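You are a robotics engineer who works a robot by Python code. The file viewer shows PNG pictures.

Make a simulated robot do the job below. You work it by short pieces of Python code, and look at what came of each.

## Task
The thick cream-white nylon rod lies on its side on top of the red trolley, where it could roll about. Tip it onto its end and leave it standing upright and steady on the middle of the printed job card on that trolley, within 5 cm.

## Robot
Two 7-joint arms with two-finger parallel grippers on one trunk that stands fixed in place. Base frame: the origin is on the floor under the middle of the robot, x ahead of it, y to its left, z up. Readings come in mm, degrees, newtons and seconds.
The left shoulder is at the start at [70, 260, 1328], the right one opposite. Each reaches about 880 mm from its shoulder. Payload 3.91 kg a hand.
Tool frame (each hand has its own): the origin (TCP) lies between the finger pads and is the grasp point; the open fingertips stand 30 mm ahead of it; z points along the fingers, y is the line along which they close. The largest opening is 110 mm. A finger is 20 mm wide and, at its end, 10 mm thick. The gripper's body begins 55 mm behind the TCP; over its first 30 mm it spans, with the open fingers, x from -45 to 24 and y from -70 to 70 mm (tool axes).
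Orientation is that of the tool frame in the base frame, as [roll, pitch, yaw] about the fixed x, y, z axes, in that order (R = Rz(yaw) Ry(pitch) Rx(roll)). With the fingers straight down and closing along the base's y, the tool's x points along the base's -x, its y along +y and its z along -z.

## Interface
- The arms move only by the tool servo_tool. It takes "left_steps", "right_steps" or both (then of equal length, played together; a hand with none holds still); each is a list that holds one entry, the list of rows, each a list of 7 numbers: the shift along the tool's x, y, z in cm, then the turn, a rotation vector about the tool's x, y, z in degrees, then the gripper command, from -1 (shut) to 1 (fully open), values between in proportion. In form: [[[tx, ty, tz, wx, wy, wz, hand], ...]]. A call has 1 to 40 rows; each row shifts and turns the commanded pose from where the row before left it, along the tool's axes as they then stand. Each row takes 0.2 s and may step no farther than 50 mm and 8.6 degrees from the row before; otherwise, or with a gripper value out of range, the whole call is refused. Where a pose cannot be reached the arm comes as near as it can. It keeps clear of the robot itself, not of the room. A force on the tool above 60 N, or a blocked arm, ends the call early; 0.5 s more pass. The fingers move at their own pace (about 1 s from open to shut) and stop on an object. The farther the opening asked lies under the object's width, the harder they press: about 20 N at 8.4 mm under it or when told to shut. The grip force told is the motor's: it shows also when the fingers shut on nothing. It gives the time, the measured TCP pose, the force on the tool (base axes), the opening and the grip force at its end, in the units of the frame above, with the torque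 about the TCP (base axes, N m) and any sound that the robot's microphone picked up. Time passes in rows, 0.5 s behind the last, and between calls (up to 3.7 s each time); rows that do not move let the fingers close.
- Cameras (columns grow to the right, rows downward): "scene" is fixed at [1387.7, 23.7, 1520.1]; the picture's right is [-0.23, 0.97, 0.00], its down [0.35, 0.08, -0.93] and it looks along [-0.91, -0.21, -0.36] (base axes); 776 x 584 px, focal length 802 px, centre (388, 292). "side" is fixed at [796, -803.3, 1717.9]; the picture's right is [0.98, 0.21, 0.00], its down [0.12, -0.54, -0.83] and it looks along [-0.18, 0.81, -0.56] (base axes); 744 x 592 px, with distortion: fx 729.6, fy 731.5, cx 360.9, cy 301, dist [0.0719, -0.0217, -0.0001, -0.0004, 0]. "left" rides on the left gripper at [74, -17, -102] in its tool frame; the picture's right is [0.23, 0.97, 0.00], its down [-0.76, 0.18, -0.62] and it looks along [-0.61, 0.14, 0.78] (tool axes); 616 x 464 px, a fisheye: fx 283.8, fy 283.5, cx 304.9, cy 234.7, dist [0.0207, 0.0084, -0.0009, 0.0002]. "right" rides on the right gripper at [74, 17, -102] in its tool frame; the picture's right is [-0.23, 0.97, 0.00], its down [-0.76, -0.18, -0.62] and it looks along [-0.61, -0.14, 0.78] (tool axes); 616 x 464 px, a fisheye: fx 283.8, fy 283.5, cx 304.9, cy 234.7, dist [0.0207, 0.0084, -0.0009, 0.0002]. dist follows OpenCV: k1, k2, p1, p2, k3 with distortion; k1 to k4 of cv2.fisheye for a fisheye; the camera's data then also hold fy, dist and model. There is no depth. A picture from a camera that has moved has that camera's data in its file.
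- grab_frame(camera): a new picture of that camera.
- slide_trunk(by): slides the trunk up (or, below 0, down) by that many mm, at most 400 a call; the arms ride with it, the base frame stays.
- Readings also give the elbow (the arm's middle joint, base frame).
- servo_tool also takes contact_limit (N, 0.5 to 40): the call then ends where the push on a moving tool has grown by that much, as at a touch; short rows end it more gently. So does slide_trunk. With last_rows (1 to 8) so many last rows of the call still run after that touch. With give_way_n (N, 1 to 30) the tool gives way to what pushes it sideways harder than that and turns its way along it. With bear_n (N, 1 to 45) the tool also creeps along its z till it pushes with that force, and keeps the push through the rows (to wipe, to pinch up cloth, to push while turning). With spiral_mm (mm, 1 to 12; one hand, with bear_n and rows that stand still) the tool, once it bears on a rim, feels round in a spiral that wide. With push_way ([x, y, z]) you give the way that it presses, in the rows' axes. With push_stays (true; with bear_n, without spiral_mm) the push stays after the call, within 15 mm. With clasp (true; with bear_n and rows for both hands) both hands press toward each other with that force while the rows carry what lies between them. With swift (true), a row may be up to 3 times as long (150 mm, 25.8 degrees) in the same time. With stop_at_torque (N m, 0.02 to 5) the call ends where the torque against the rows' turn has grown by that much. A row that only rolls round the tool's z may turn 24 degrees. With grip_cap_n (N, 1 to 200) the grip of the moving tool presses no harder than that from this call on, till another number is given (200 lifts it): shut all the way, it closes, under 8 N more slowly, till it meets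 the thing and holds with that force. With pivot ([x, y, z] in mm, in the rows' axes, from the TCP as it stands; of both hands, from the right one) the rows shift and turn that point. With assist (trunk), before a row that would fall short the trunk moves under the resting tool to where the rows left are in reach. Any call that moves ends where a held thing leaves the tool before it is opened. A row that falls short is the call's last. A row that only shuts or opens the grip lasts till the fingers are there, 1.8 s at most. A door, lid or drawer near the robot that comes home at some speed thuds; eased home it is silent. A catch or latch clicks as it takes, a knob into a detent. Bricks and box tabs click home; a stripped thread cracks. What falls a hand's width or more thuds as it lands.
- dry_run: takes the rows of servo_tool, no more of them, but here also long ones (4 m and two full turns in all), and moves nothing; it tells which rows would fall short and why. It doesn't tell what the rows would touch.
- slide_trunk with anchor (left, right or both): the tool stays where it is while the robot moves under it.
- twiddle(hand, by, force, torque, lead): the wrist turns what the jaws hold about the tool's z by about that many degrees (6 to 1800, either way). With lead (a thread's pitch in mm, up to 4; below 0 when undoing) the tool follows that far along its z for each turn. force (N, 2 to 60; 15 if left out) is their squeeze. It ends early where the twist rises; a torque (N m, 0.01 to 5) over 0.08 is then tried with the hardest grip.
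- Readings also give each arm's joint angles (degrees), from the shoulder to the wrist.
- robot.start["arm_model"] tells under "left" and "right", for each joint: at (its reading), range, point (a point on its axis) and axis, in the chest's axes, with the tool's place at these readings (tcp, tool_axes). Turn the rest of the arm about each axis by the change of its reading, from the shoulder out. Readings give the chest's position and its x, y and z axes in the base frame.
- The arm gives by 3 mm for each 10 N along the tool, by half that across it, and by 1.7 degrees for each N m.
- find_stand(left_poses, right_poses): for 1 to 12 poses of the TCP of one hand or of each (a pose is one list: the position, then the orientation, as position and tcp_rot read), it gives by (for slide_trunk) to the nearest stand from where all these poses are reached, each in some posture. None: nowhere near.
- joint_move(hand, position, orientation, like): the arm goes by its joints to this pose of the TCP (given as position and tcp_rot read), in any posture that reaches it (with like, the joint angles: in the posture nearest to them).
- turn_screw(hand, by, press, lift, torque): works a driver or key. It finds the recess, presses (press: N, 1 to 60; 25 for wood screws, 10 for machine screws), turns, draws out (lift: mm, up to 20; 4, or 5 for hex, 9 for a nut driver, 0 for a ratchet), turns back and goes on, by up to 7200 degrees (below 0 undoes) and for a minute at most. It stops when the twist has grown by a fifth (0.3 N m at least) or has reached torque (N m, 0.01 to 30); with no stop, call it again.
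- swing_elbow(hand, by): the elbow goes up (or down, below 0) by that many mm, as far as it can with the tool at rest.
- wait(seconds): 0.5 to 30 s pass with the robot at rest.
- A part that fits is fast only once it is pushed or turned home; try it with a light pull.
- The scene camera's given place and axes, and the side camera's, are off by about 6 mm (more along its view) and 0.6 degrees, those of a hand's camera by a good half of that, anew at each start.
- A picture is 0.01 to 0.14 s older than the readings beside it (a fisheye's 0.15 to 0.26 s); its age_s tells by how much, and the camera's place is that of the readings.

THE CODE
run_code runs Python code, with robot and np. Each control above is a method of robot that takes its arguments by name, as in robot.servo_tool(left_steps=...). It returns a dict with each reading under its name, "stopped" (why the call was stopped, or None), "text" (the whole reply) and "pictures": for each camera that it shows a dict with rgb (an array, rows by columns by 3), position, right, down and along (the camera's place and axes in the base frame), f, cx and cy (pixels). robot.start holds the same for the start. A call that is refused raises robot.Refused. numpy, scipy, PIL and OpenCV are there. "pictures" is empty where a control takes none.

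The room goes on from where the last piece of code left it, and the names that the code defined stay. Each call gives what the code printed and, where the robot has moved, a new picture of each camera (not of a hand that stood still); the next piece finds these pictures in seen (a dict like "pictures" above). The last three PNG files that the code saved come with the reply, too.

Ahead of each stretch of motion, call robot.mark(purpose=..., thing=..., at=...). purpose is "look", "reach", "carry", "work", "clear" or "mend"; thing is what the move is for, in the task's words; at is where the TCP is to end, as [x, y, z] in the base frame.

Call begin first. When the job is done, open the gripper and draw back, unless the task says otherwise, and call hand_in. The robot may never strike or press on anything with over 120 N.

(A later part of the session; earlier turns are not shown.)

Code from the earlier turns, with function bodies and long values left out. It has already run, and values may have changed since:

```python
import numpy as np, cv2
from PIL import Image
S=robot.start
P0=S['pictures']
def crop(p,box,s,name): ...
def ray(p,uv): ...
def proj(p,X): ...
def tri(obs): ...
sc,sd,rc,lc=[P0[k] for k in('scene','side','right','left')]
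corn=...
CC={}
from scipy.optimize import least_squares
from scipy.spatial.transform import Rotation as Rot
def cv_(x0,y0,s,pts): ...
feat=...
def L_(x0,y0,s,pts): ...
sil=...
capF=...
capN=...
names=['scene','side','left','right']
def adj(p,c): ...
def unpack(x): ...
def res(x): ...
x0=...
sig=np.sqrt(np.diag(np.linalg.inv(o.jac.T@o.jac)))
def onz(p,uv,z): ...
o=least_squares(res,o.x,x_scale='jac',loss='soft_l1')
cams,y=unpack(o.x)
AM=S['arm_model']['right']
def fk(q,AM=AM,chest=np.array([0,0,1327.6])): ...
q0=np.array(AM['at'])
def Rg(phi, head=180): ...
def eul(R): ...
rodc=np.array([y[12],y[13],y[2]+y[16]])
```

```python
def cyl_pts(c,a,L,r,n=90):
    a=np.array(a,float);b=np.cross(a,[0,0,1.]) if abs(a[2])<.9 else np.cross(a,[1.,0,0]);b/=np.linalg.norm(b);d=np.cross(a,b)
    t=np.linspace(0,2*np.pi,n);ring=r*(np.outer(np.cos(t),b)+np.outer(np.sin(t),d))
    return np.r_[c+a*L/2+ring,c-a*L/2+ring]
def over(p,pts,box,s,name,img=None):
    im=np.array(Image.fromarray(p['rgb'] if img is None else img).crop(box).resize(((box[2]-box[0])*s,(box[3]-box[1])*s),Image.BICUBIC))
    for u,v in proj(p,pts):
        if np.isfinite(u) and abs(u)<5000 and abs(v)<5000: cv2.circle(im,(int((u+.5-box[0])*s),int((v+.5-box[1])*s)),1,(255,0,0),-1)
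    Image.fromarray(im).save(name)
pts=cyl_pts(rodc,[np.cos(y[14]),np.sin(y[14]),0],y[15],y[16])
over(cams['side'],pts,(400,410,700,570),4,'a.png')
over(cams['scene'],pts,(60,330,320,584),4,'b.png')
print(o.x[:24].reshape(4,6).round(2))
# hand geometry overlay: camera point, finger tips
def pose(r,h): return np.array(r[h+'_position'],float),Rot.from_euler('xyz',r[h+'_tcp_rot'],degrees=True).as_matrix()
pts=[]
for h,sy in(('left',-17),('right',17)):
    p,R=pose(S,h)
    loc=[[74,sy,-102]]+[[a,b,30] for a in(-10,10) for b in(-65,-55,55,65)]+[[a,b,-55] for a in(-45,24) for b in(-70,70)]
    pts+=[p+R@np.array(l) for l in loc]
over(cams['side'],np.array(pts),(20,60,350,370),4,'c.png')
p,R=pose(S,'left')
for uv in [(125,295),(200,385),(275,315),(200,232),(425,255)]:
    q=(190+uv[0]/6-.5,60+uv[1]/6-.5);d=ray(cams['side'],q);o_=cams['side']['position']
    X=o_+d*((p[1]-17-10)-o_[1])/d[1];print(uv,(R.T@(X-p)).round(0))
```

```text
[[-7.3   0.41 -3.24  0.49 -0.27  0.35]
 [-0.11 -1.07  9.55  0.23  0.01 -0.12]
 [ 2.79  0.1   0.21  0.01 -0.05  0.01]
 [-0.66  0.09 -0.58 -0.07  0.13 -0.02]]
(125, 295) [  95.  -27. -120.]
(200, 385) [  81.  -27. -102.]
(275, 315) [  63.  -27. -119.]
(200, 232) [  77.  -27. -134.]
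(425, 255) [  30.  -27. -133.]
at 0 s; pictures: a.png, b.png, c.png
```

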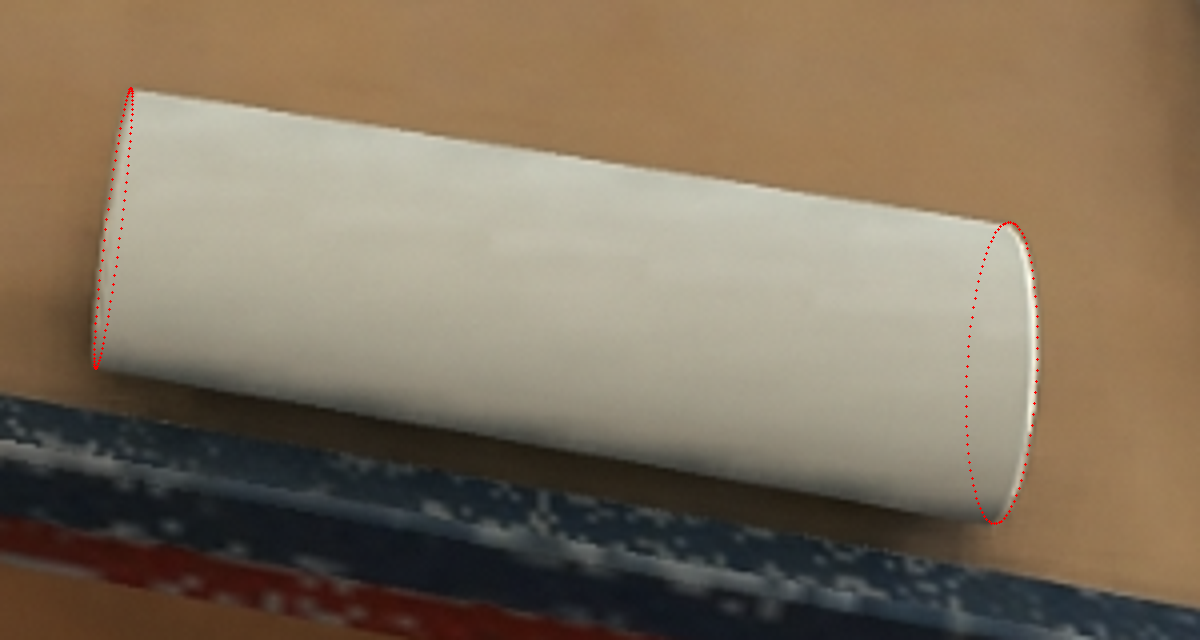

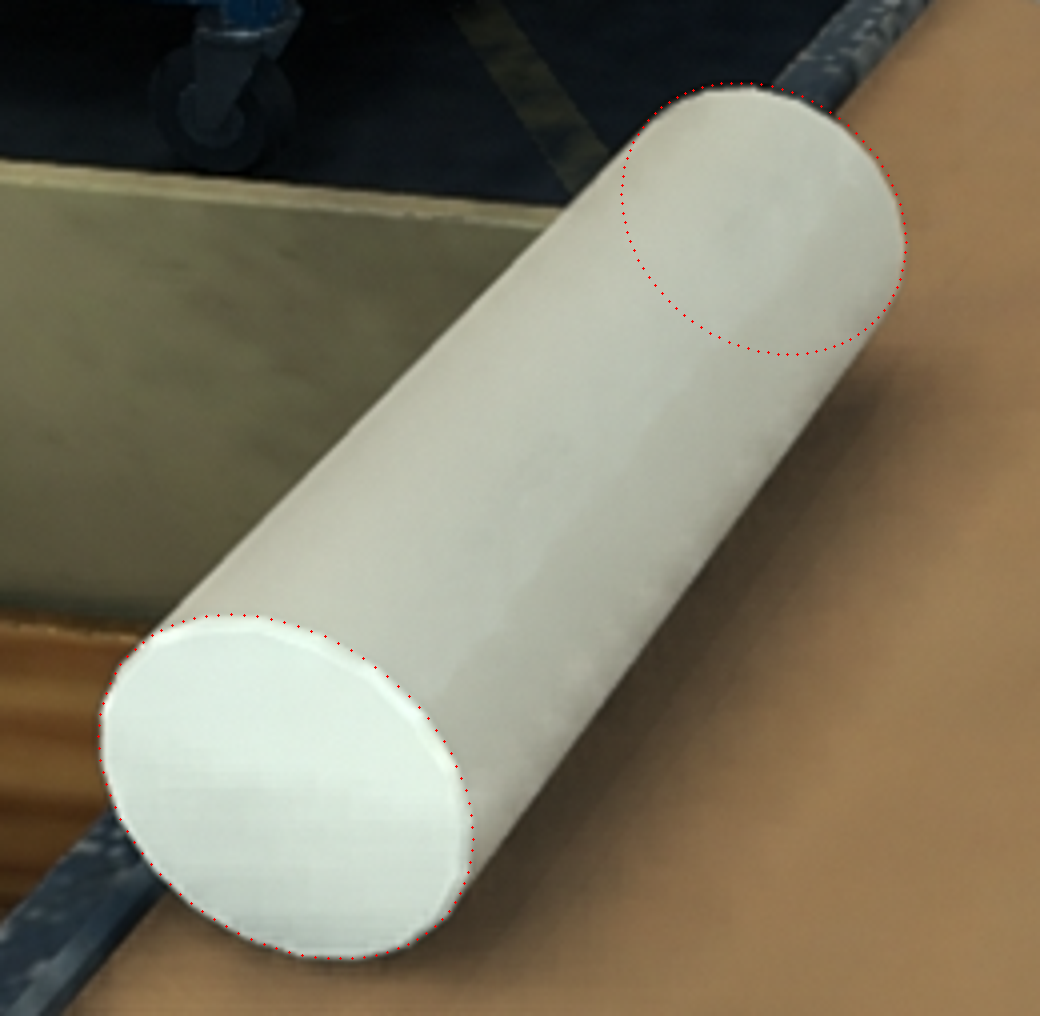

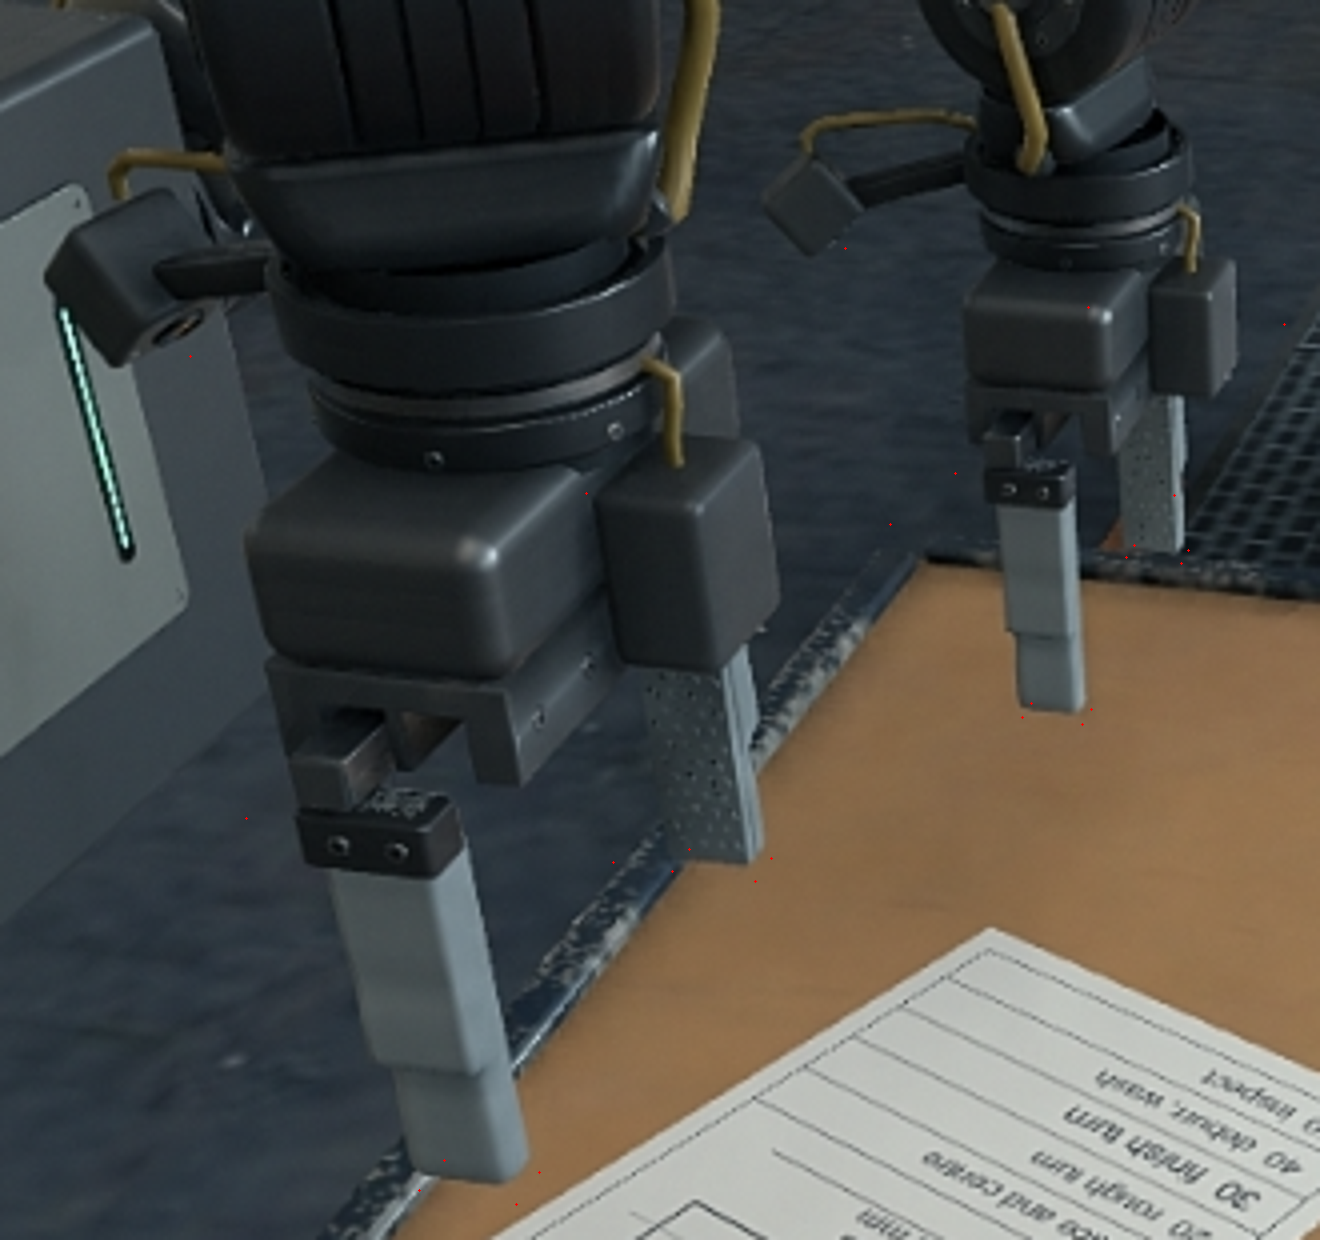

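```python
from scipy.spatial.transform import Slerp
def rows_from(p,R,poses,g):
    rows=[]
    gs=g if np.ndim(g) else [g]*len(poses)
    for (p1,R1),gg in zip(poses,gs):
        rows.append([float(v) for v in np.r_[R.T@(p1-p)/10,Rot.from_matrix(R.T@R1).as_rotvec(degrees=True),gg]]);p,R=p1,R1
    return rows
p0,R0=pose(S,'right')
phi=40;d=17;off=-12
Rgr=Rg(phi);pg=rodc+[off,0,0]-Rgr[:,2]*d
for H in (180,160,135,110,90,60):
    Rf=Rg(phi-90,H);pf=np.array([491,-97.5,1122.5+109.6-off])-Rf[:,2]*d
    poses=[(pg+[-30,0,70],Rgr),(pg,Rgr),(pg+[-30,0,60],Rg(phi-10))]
    for s in (.25,.5,.75,1): poses.append(((pg+[-30,0,60])*(1-s)+s*(pf+[0,0,40]),Rg(phi-10-80*s,180+(H-180)*s)))
    poses+=[(pf,Rf),(pf-Rf[:,2]*90,Rf)]
    r=robot.dry_run(right_steps=[rows_from(p0,R0,poses,1)])
    print(H,r['text'])
print(r.keys())
crop(sd,(25,425,125,505),10,'a.png');crop(sc,(290,250,390,330),10,'b.png');crop(sd,(630,215,700,275),12,'c.png')
```

```text
180 right hand would fall short: row 5, 6, 7, 8, 9 (row 5: joint 3 at its end (1 is at the shoulder); short by 76.0 mm and 18.0 degrees; no clear posture reaches the last pose from here; it does with the tool turned by [19.0, 0.0, -23.0] degrees about the base axes; with assist the robot looks for a place from which the rows are in reach)
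160 right hand would fall short: row 5, 6, 7, 8, 9 (row 5: joint 3 at its end (1 is at the shoulder); short by 86.0 mm and 21.0 degrees; another posture of the arm reaches the last pose; with assist the robot looks for a place from which the rows are in reach)
135 right hand would fall short: row 5, 6, 7, 8, 9 (row 5: joint 3 at its end (1 is at the shoulder); short by 86.0 mm and 23.0 degrees; another posture of the arm reaches the last pose; with assist the robot looks for a place from which the rows are in reach)
110 right hand would fall short: row 4, 5, 6, 7, 8, 9 (row 4: joint 3 at its end (1 is at the shoulder); short by 4.0 mm and 2.0 degrees; another posture of the arm reaches the last pose; with assist the robot looks for a place from which the rows are in reach)
90 right hand would fall short: row 5, 6, 7, 8, 9 (row 5: joint 3 at its end (1 is at the shoulder); short by 86.0 mm and 31.0 degrees; another posture of the arm reaches the last pose; with assist the robot looks for a place from which the rows are in reach)
60 right hand would fall short: row 4, 5, 6, 7, 8, 9 (row 4: joint 3 at its end (1 is at the shoulder); short by 7.0 mm and 4.0 degrees; another posture of the arm reaches the last pose; with assist the robot looks for a place from which the rows are in reach)
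dict_keys(['stopped', 'text', 'right hand would fall short', 'pictures'])
at 0 s; pictures: scene, side, a.png, b.png, c.png
```

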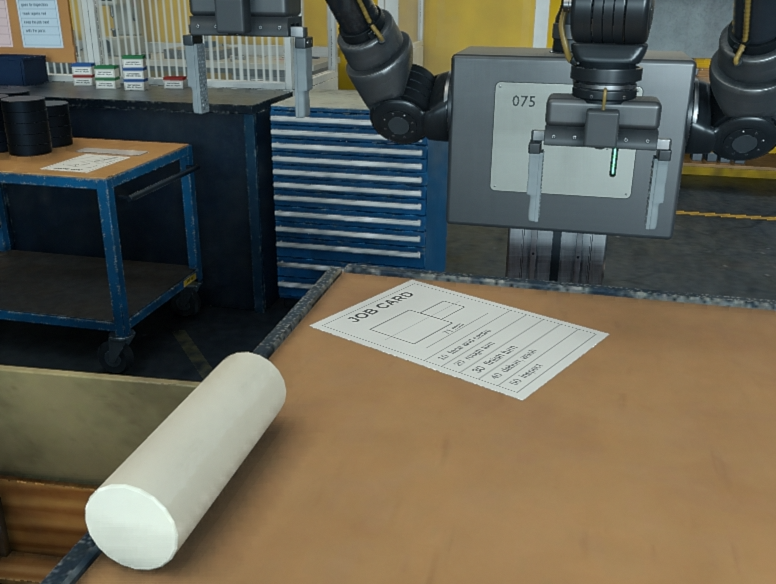

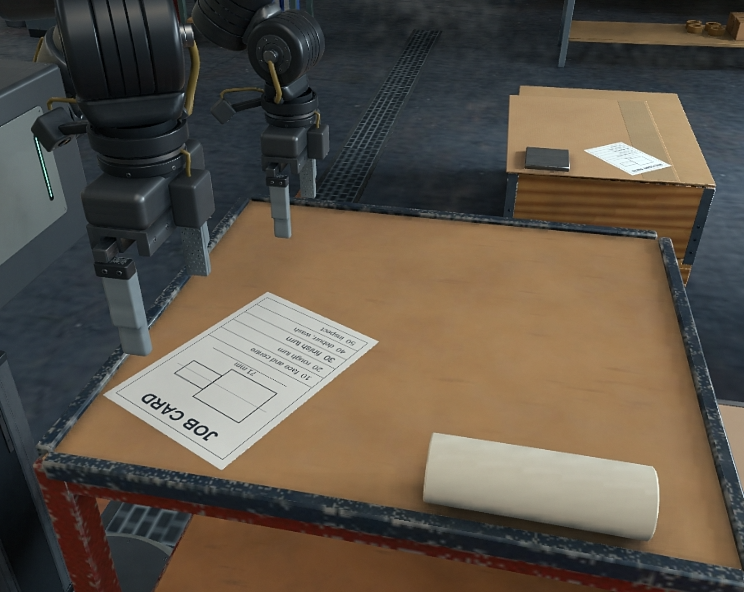

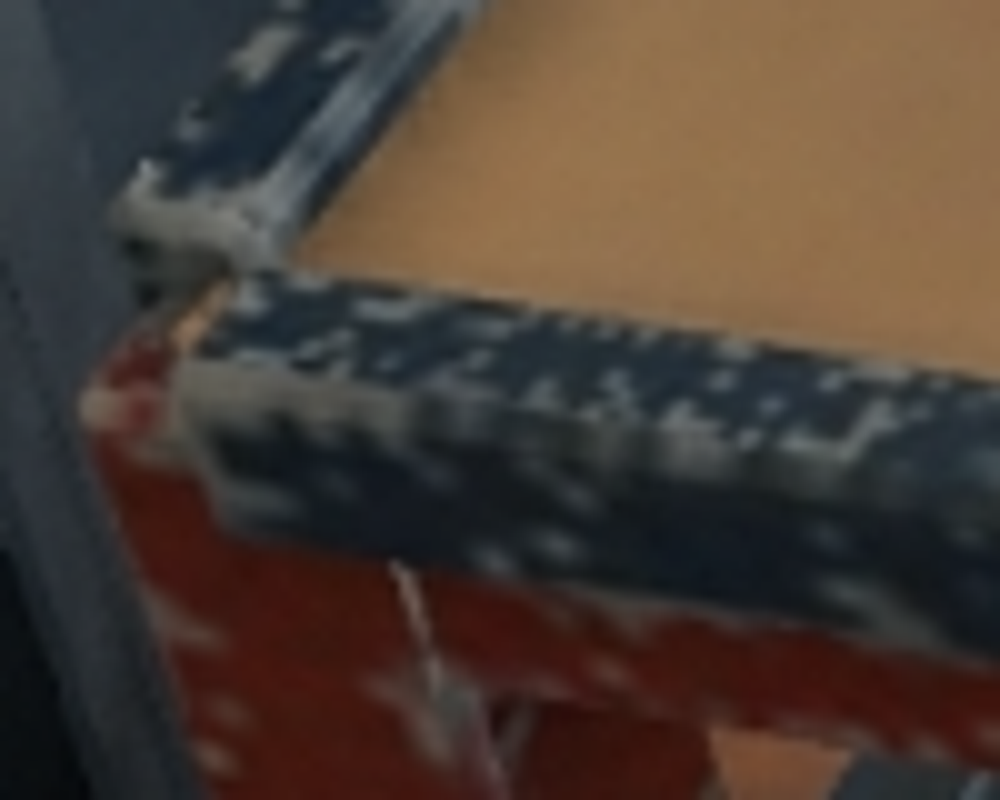

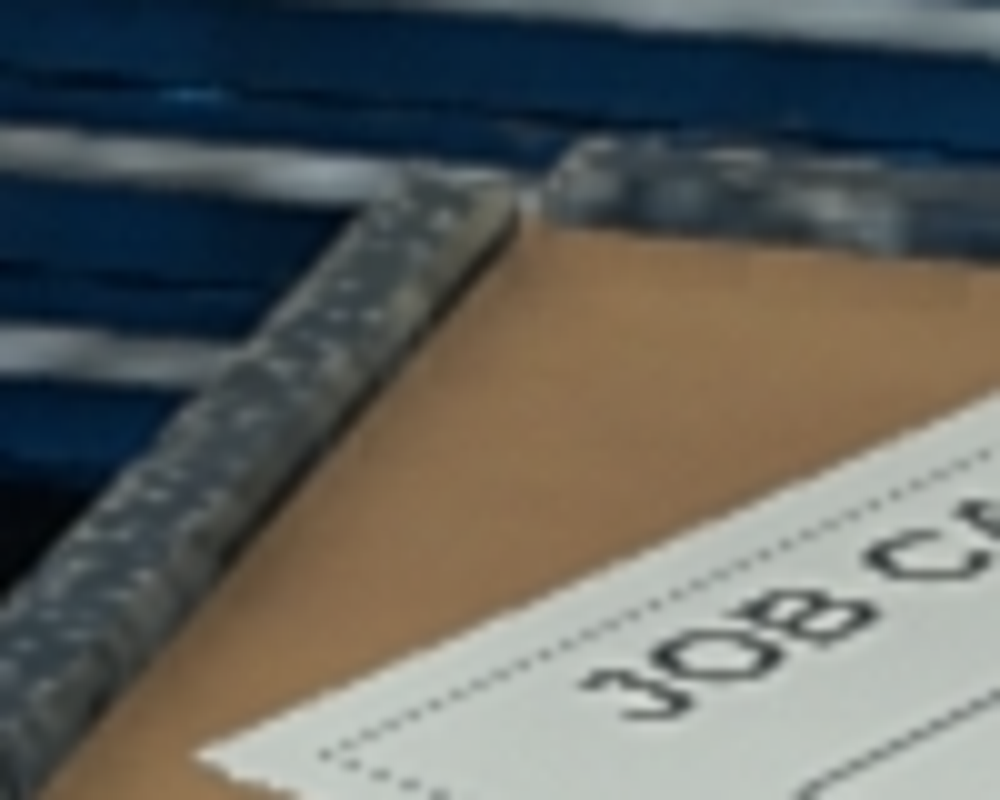

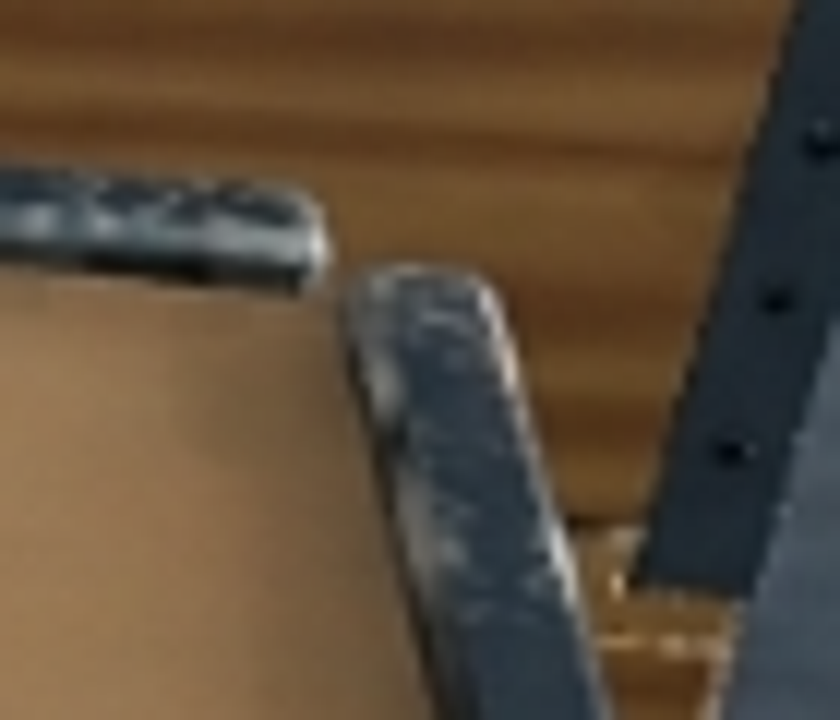

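```python
lo,hi=np.array(AM['range']).T
PT=np.array(AM['point']);AX=np.array(AM['axis']);AX/=np.linalg.norm(AX,axis=1)[:,None];AT=np.array(AM['at']);TC=np.array(AM['tcp']);TA=np.array(AM['tool_axes']).T
u_,_,v_=np.linalg.svd(TA);TA=u_@v_
KK=[np.array([[0,-a[2],a[1]],[a[2],0,-a[0]],[-a[1],a[0],0]]) for a in AX];K2=[k@k for k in KK]
def fkj(q,cz=1327.6):
    R=np.eye(3);t=np.array([0,0,cz]);P=np.zeros((7,3));A=np.zeros((7,3));th=np.radians(q-AT)
    for i in range(7):
        P[i]=R@PT[i]+t;A[i]=R@AX[i]
        Ri=np.eye(3)+np.sin(th[i])*KK[i]+(1-np.cos(th[i]))*K2[i]
        t=R@(PT[i]-Ri@PT[i])+t;R=R@Ri
    p=R@TC+t
    J=np.r_[np.cross(A,p-P).T,A.T*200]
    return p,R@TA,P,J
def ik(p,R,q,cz=1327.6,it=60,m=1.0,center=0):
    q=q.copy()
    for k in range(it):
        pp,RR,P,J=fkj(q,cz)
        e=np.r_[p-pp,200*Rot.from_matrix(R@RR.T).as_rotvec()]
        if np.linalg.norm(e)<.2 and (center==0 or k>3): break
        e2=e*min(1,80/ (np.linalg.norm(e)+1e-9));free=np.ones(7,bool)
        for _ in range(3):
            Jf=J*free;Ji=Jf.T@np.linalg.inv(Jf@Jf.T+25*np.eye(6));dq=np.degrees(Ji@e2)
            if center and k<4:
                g=-((q-(lo+hi)/2)/((hi-lo)/2))**7*center;dq+=(np.eye(7)-np.linalg.pinv(Jf)@Jf)@(g*free)
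            bad=((q+dq<lo+m)|(q+dq>hi-m))&free
            if not bad.any(): break
            free&=~bad
        q=np.clip(q+np.clip(dq,-15,15),lo+m,hi-m)
    return q,np.linalg.norm(e),P
rng=np.random.default_rng(0)
def sols(p,R,n=40,cz=1327.6):
    out=[]
    for i in range(n):
        q,e,P=ik(p,R,rng.uniform(lo,hi),cz)
        if e<.5: out.append((q,P))
    return sorted(out,key=lambda s:s[0][2])
np.set_printoptions(suppress=True,linewidth=160)
print('grasp')
for q,P in sols(pg,Rgr,60): print(q.round(0),P[3].round(0))
for H in (160,135,110,90,45,0,-45):
    Rf=Rg(phi-90,H);pf=np.array([491,-97.5,1122.5+109.6-off])-Rf[:,2]*d
    ss=sols(pf,Rf,40);print('H',H,len(ss))
    for q,P in ss[::max(1,len(ss)//6)]: print(q.round(0),P[3].round(0))
```

```text
grasp
[ 106.   11. -135.   47.  -37.   11.  141.] [ 436. -313. 1412.]
[ 106.   12. -132.   46.  -39.   10.  138.] [ 437. -315. 1408.]
[ 105.   12. -129.   45.  -41.    9.  136.] [ 437. -317. 1404.]
[  99.   14. -108.   40.  -51.   -1.  120.] [ 440. -324. 1379.]
[  98.   14. -105.   39.  -52.   -3.  117.] [ 441. -325. 1375.]
[  98.   14. -105.   39.  -52.   -3.  117.] [ 441. -325. 1375.]
[ 96.  15. -96.  37. -55.  -8. 112.] [ 442. -326. 1366.]
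[ 96.  15. -95.  37. -55.  -9. 111.] [ 442. -326. 1365.]
[ 94.  15. -88.  35. -57. -13. 106.] [ 442. -326. 1357.]
[ 88.  15. -62.  33. -59. -31.  89.] [ 443. -330. 1329.]
[ 75.  11. -22.  40. -50. -62.  59.] [ 438. -323. 1260.]
[ 68.   5.  -6.  49. -29. -75.  31.] [ 431. -293. 1215.]
[ 66.  -3.   2.  51.  17. -77. -17.] [ 428. -240. 1204.]
[ 66.  -3.   2.  51.  18. -77. -18.] [ 428. -238. 1204.]
[ 70.  -8.   9.  46.  37. -72. -39.] [ 433. -214. 1226.]
[ 72. -10.  14.  43.  45. -67. -49.] [ 435. -203. 1242.]
[ 72. -10.  15.  43.  45. -67. -50.] [ 435. -202. 1244.]
[  93.  -15.   81.   34.   58.  -17. -101.] [ 442. -189. 1350.]
[ 108.  -10.  143.   49.   31.   14. -147.] [ 434. -209. 1421.]
[ 109.  -10.  146.   49.   29.   15. -149.] [ 434. -212. 1424.]
H 160 7
[ 122.    9. -145.   76.    6.   93. -129.] [ 402. -304. 1506.]
[ 122.    9. -145.   76.    5.   93. -129.] [ 402. -304. 1507.]
[ 122.    9. -145.   76.    4.   93. -130.] [ 402. -303. 1507.]
[ 123.    8. -143.   75.  -16.   93. -147.] [ 400. -292. 1512.]
[ 106.   14. -131.   64.   68.  108.  -60.] [ 434. -327. 1412.]
[ 102.   15. -122.   63.   71.  114.  -52.] [ 438. -330. 1389.]
[ 102.   15. -122.   63.   71.  114.  -52.] [ 438. -330. 1389.]
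H 135 6
[ 125.   21. -143.   88.    9.   74. -109.] [ 380. -377. 1513.]
[ 122.   23. -132.   88.  -14.   73. -122.] [ 383. -390. 1499.]
[ 119.   25. -123.   87.  -33.   73. -134.] [ 389. -394. 1484.]
[ 110.   24. -103.   80.  -71.   67. -157.] [ 409. -386. 1441.]
[ 106.   23.  -96.   77.  -81.   64. -163.] [ 416. -380. 1426.]
[ 106.   23.  -95.   77.  -82.   63. -164.] [ 417. -380. 1425.]
H 110 16
[ 130.   29. -145.  103.    8.   50.  -94.] [ 344. -429. 1529.]
[ 118.   38. -117.  103.  -25.   49. -107.] [ 355. -469. 1465.]
[ 113.   39. -107.  102.  -36.   47. -111.] [ 362. -475. 1440.]
[  87.   34.  -59.   96.  -81.   35. -126.] [ 398. -451. 1324.]
[ -55.  146.   48.  103.   -9.   50. -101.] [ 348. -453. 1500.]
[ -55.  146.   49.  103.  -10.   49. -101.] [ 349. -455. 1497.]
[ -57.  145.   53.  103.  -14.   49. -103.] [ 350. -459. 1488.]
[ -62.  142.   64.  103.  -26.   48. -107.] [ 356. -470. 1463.]
H 90 11
[ 134.   35. -143.  115.    1.   28.  -84.] [ 317. -462. 1532.]
[110.  46. -99. 115. -37.  26. -93.] [ 339. -511. 1420.]
[102.  46. -86. 114. -46.  25. -95.] [ 348. -511. 1387.]
[ 85.  42. -59. 113. -67.  21. -99.] [ 369. -494. 1318.]
[  77.   36.  -43.  111.  -82.   18. -101.] [ 384. -467. 1276.]
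[-47. 144.  40. 115.  -2.  28. -85.] [ 318. -469. 1525.]
[-48. 143.  42. 115.  -4.  28. -85.] [ 319. -472. 1520.]
[-52. 140.  49. 115. -10.  28. -87.] [ 322. -484. 1502.]
[-54. 138.  54. 115. -15.  28. -88.] [ 324. -492. 1488.]
[-60. 136.  64. 115. -24.  27. -90.] [ 330. -503. 1461.]
[-64. 135.  71. 115. -29.  27. -91.] [ 334. -507. 1444.]
H 45 16
[ 140.   31. -136.  137.  -18.  -21.  -41.] [ 301. -435. 1572.]
[ 138.   33. -132.  137.  -22.  -21.  -40.] [ 306. -445. 1560.]
[113.  41. -93. 137. -55. -20. -38.] [ 351. -485. 1447.]
[100.  40. -73. 138. -71. -19. -37.] [ 374. -479. 1389.]
[-45. 145.  53. 137. -27. -21. -40.] [ 312. -455. 1545.]
[-50. 143.  61. 137. -34. -20. -39.] [ 321. -467. 1522.]
[-56. 140.  71. 137. -43. -20. -39.] [ 334. -478. 1491.]
[-62. 139.  80. 137. -49. -20. -38.] [ 343. -483. 1468.]
H 0 7
[ 161.  -18. -146.  138.  -29.  -23.   41.] [ 211. -127. 1654.]
[ 157.  -13. -140.  138.  -39.  -23.   42.] [ 236. -157. 1653.]
[ 140.    1. -117.  139.  -71.  -20.   45.] [ 326. -237. 1607.]
[ 138.    2. -115.  139.  -74.  -20.   45.] [ 334. -242. 1600.]
[ 137.    2. -115.  139.  -75.  -20.   45.] [ 336. -243. 1598.]
[ 135.    3. -112.  139.  -79.  -20.   45.] [ 345. -249. 1589.]
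[ 135.    3. -112.  139.  -79.  -20.   45.] [ 346. -249. 1588.]
H -45 2
[ 140.  -18. -122.  113.  -81.   16.   67.] [ 308. -118. 1587.]
[ 139.  -18. -121.  113.  -82.   15.   67.] [ 312. -120. 1585.]
at 0 s; pictures: none, as the robot has not moved
```

```python
def margin(q): return np.min(np.minimum(q-lo,hi-q))
for cz in (1327.6,1427):
  print('chest',cz)
  for H in (180,200,220,245,270,300,330,345,360,380,400):
    Rf=Rg(phi-90,H);pf=np.array([491,-97.5,1122.5+109.6-off])-Rf[:,2]*d
    ss=[s for s in sols(pf,Rf,25,cz) if s[0][1]<100]
    if ss:
        q,P=max(ss,key=lambda s:margin(s[0]));print(H,len(ss),q.round(0),P[3].round(0),P[5].round(0),round(margin(q)))
    else: print(H,None)
```

```text
chest 1327.6
180 3 [ 113.    6. -141.   63.   43.  112. -102.] [ 428. -277. 1452.] [ 650.  -98. 1377.] 3
200 None
220 None
245 None
270 None
300 None
330 1 [ 139.  -12. -117.  124.  -82.    3.   64.] [ 321. -154. 1592.] [ 354.  -18. 1377.] 2
345 6 [ 143.   -9. -120.  132.  -71.   -9.   57.] [ 303. -176. 1615.] [ 338.  -56. 1377.] 12
360 6 [ 155.  -11. -138.  138.  -42.  -23.   42.] [ 244. -166. 1652.] [ 332.  -98. 1377.] 6
380 1 [ 153.    3. -144.  141.  -24.  -33.    7.] [ 267. -263. 1652.] [ 342. -152. 1377.] 3
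400 4 [ 144.   25. -141.  138.  -16.  -25.  -33.] [ 295. -401. 1599.] [ 369. -199. 1377.] 6
chest 1427
180 3 [ 100.    3. -144.   56.   64.  112.  -87.] [ 447. -264. 1467.] [ 650.  -98. 1377.] 3
200 None
220 None
245 None
270 None
300 None
330 2 [ 127.  -21. -127.  124.  -79.   -7.   76.] [ 355. -104. 1623.] [ 354.  -18. 1377.] 2
345 2 [ 127.  -17. -127.  132.  -78.  -21.   71.] [ 363. -126. 1628.] [ 338.  -56. 1377.] 6
360 5 [ 128.  -12. -130.  139.  -73.  -36.   60.] [ 372. -158. 1634.] [ 332.  -98. 1377.] 5
380 4 [  37.   16.  -50.  141.   30. -112. -169.] [ 308. -342. 1143.] [ 342. -152. 1377.] 3
400 4 [ 109.   36. -114.  139.  -39.  -40.  -42.] [ 379. -459. 1522.] [ 369. -199. 1377.] 5
at 0 s; pictures: none, as the robot has not moved
```

```python
Rdown=Rot.from_euler('xyz',[180,0,180],degrees=True)
def Rt(lean,psi,roll): return (Rot.from_euler('z',psi,degrees=True)*Rot.from_euler('y',-lean,degrees=True)*Rdown*Rot.from_euler('z',-roll,degrees=True)).as_matrix()
phi=41;d=17;off=-8
ZT=1122.5;card=np.array([490.5,-97.5,ZT]);Lr=219.3;rr=35.7
Rgr=Rt(phi,0.3,0);cg=rodc+[off,0,0];pg=cg-Rgr[:,2]*d
ss_=lambda s:s*s*(3-2*s)
def carry(c0,c1,psi,n,phi=phi,ease=False):
    out=[]
    for s in np.arange(1,n+1)/n:
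        if ease: s=ss_(s)
        R=Rt(phi+(90-2*phi)*s,psi*s**1.5,180*s)
        c=c0+(c1-c0)*np.array([s,s,1-(1-s)**2]);out.append((c-R[:,2]*d,R))
    return out
for psi in (0,20,35,50,60,75,90):
    cf=card+[0,0,Lr/2-off];Rf=Rt(90-phi,psi,180);pf=cf-Rf[:,2]*d
    h=np.array([np.cos(np.radians(psi)),np.sin(np.radians(psi)),0])
    poses=[(pg-Rgr[:,2]*90,Rgr),(pg,Rgr),(pg+[-15,5,35],Rgr)]+carry(cg+[-15,5,35],cf+[0,0,30],psi,16)+[(pf,Rf),(pf-h*70+[0,0,50],Rf),(pf-h*110+[0,0,120],Rf)]
    r=robot.dry_run(right_steps=[rows_from(p0,R0,poses,1)])
    print(psi,r['text'])
    q=q0.copy();pp,RR=p0,R0;log=[]
    for p,R in poses:
        sl=Slerp([0,1],Rot.from_matrix([RR,R]))
        for s in np.linspace(0,1,6)[1:]: q,e,P=ik(pp+(p-pp)*s,sl(s).as_matrix(),q,center=3)
        pp,RR=p,R;log.append(np.r_[q,e])
    print(np.array(log)[[1,10,19,21]].round(0))
```

```text
0 right hand would fall short: row 21, 22 (row 21: joint 1, 4 at its end (1 is at the shoulder); short by 21.0 mm and 0.0 degrees; the last pose is in reach with the trunk moved by -100.0 mm; with assist the robot looks for a place from which the rows are in reach)
[[ 101.   14. -117.   42.  -46.    3.  126.    0.]
 [ 120.   24. -110.  103.  -68.  -19.   78.    0.]
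 [ 140.    1. -118.  138.  -70.  -20.   44.    0.]
 [ 168.    7. -105.  143.  -60.   11.   44.    9.]]
20 right hand would fall short: row 21, 22 (row 21: joint 3, 4 at its end (1 is at the shoulder); short by 55.0 mm and 0.0 degrees; the last pose is in reach with the trunk moved by -50.0 mm; with assist the robot looks for a place from which the rows are in reach)
[[ 101.   14. -117.   42.  -46.    3.  126.    0.]
 [ 118.   29. -107.  104.  -64.  -18.   67.    0.]
 [ 131.   19. -111.  142.  -65.  -29.   13.    0.]
 [ 145.   21. -126.  142.  -43.  -28.    2.  141.]]
35 right hand would fall short: row 21, 22 (row 21: joint 3, 4 at its end (1 is at the shoulder); short by 41.0 mm and 0.0 degrees; the last pose is in reach with the trunk moved by -50.0 mm; with assist the robot looks for a place from which the rows are in reach)
[[ 101.   14. -117.   42.  -46.    3.  126.    0.]
 [ 117.   31. -105.  104.  -61.  -17.   60.    0.]
 [ 121.   33. -101.  140.  -59.  -26.  -19.    0.]
 [ 156.   47. -116.  142.  -44.    5.  -22.   29.]]
50 every row is in reach
[[ 101.   14. -117.   42.  -46.    3.  126.    0.]
 [ 116.   34. -103.  104.  -59.  -15.   52.    0.]
 [ 112.   43.  -94.  135.  -51.  -15.  -46.    0.]
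 [ 133.   59.  -85.  140.  -58.   13.  -40.    0.]]
60 every row is in reach
[[ 101.   14. -117.   42.  -46.    3.  126.    0.]
 [ 115.   35. -103.  104.  -57.  -13.   47.    0.]
 [ 109.   46.  -91.  131.  -47.   -6.  -61.    0.]
 [ 126.   62.  -83.  132.  -56.   21.  -57.    0.]]
75 every row is in reach
[[ 101.   14. -117.   42.  -46.    3.  126.    0.]
 [ 114.   37. -102.  103.  -54.  -10.   40.    0.]
 [ 106.   48.  -91.  123.  -43.   10.  -79.    0.]
 [ 121.   61.  -85.  119.  -55.   34.  -80.    0.]]
90 every row is in reach
[[ 101.   14. -117.   42.  -46.    3.  126.    0.]
 [ 113.   39. -101.  102.  -52.   -6.   33.    0.]
 [ 106.   46.  -93.  114.  -42.   25.  -94.    0.]
 [ 121.   54.  -92.  103.  -57.   48. -102.    0.]]
at 0 s; pictures: scene, side
```

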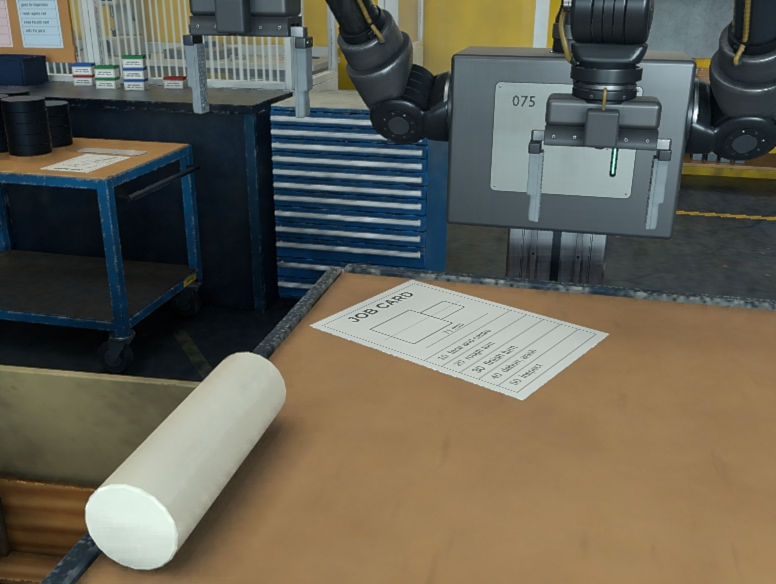

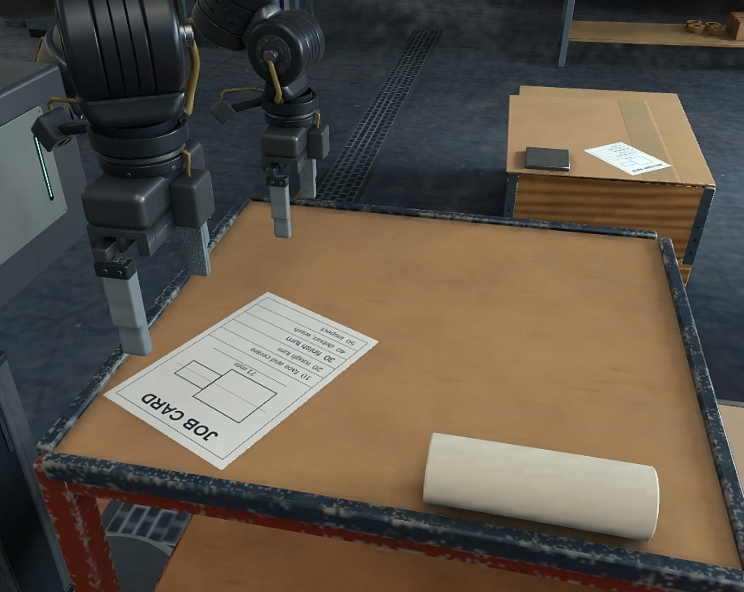

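```python
def bez(P,s):
    P=[np.array(p,float) for p in P]
    while len(P)>1: P=[a*(1-s)+b*s for a,b in zip(P[:-1],P[1:])]
    return P[0]
def chk(rows):
    a=np.array(rows);return np.linalg.norm(a[:,:3],axis=1).max()*10,np.linalg.norm(a[:,3:6],axis=1).max()
ppre=pg-Rgr[:,2]*80
sl=Slerp([0,1],Rot.from_matrix([R0,Rgr]));n=13
poses=[(bez([p0,ppre-Rgr[:,2]*90,ppre],ss_(s)),sl(ss_(s)).as_matrix()) for s in np.arange(1,n+1)/n]
rows=rows_from(p0,R0,poses,1);print(chk(rows))
t=robot.dry_run(right_steps=[rows])['text'];print(t)
if 'every row' in t:
    robot.mark(purpose='reach',thing='nylon rod',at=[float(v) for v in pg])
    r=robot.servo_tool(right_steps=[rows]);print(r['text']);print(ppre,eul(Rgr))
```

```text
(np.float64(40.44022653809796), np.float64(4.721542566764592))
every row is in reach
t: 3.2
left_position: [524.3, 43.6, 1303.9]
left_tcp_rot: [-180.0, -0.1, -180.0]
left_contact_force: [0.0, -0.7, -0.7]
left_torque: [0.0, -0.01, -0.02]
left_width: 110.0
left_finger_force: 0.1
left_joint angles: [144.9, -5.2, -139.1, 88.5, -34.7, 55.8, -172.5]
left_elbow: [304.2, 205.3, 1619.4]
right_position: [787.5, -256.8, 1232.1]
right_tcp_rot: [-179.9, 40.7, -179.8]
right_contact_force: [-0.1, -0.1, -0.4]
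right_torque: [0.0, 0.02, 0.01]
right_width: 109.9
right_finger_force: 0.0
right_joint angles: [114.7, 20.4, -124.1, 65.8, -47.9, 0.9, 140.4]
right_elbow: [407.5, -367.1, 1462.6]
right joints allow a turn about the tool's z of: [280.0, -320.0]
trunk travel left (down, up): [-838.0, 102.0]
chest position: [-0.5, -0.2, 1326.4]
chest axes: [[1.0, 0.0, -0.0001], [0.0, 1.0, 0.0], [0.0001, 0.0, 1.0]]
[ 787.90571462 -257.56802655 1231.62686814] [-180.    41.  -179.7]
at 3 s; pictures: scene, right, side
```

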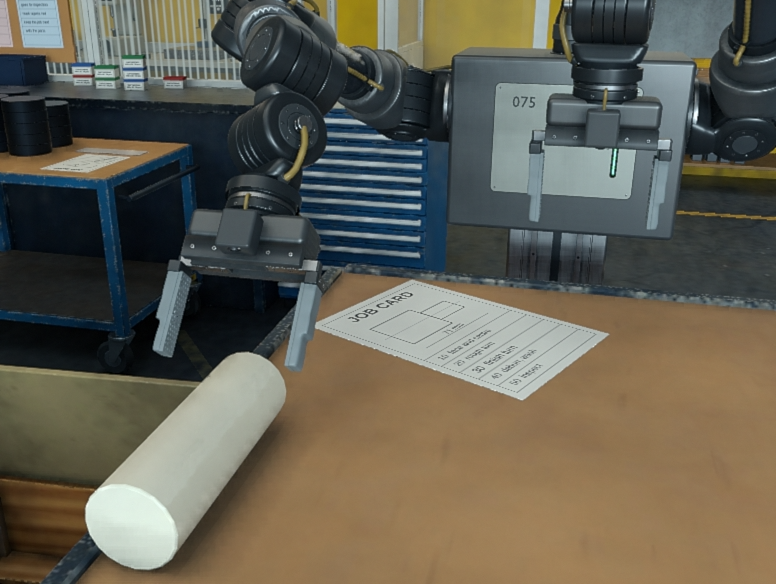

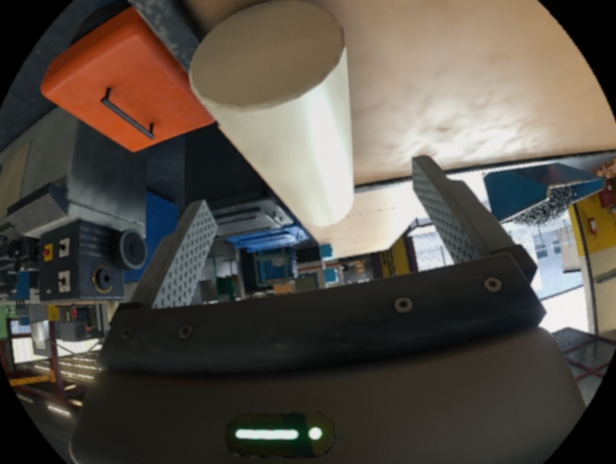

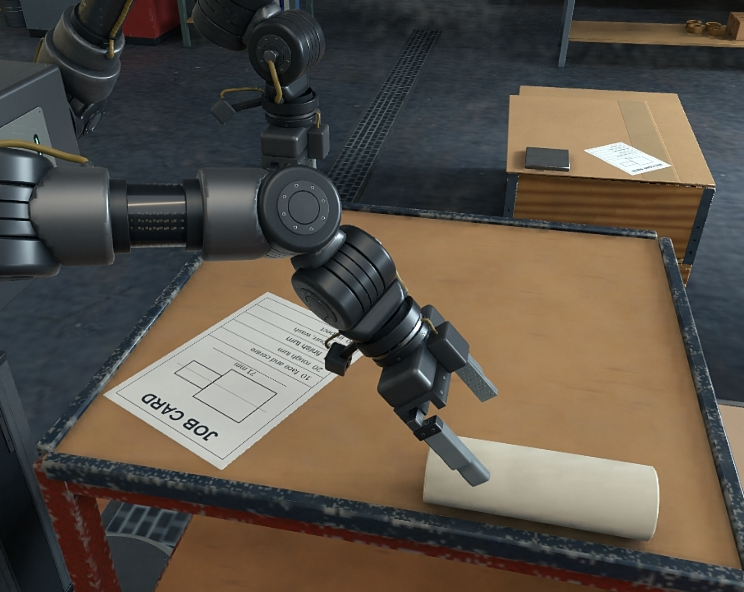

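```python
P1=seen
cor={n:o.x[6*i:6*i+6] for i,n in enumerate(names)}
ax0=np.array([np.cos(y[14]),np.sin(y[14]),0])
pts=cyl_pts(rodc,ax0,Lr,rr)
p,R=pose(r,'right')
tips=np.array([p+R@np.array([a,b,30]) for a in np.linspace(-10,10,6) for b in(-65,-55,55,65)])
over(P1['right'],np.r_[pts,tips],(160,0,460,260),4,'a.png')
over(adj(P1['side'],cor['side']),tips,(400,340,540,510),6,'b.png')
over(adj(P1['scene'],cor['scene']),tips,(130,280,340,400),6,'c.png')
```

```text
at 3 s; pictures: a.png, b.png, c.png
```

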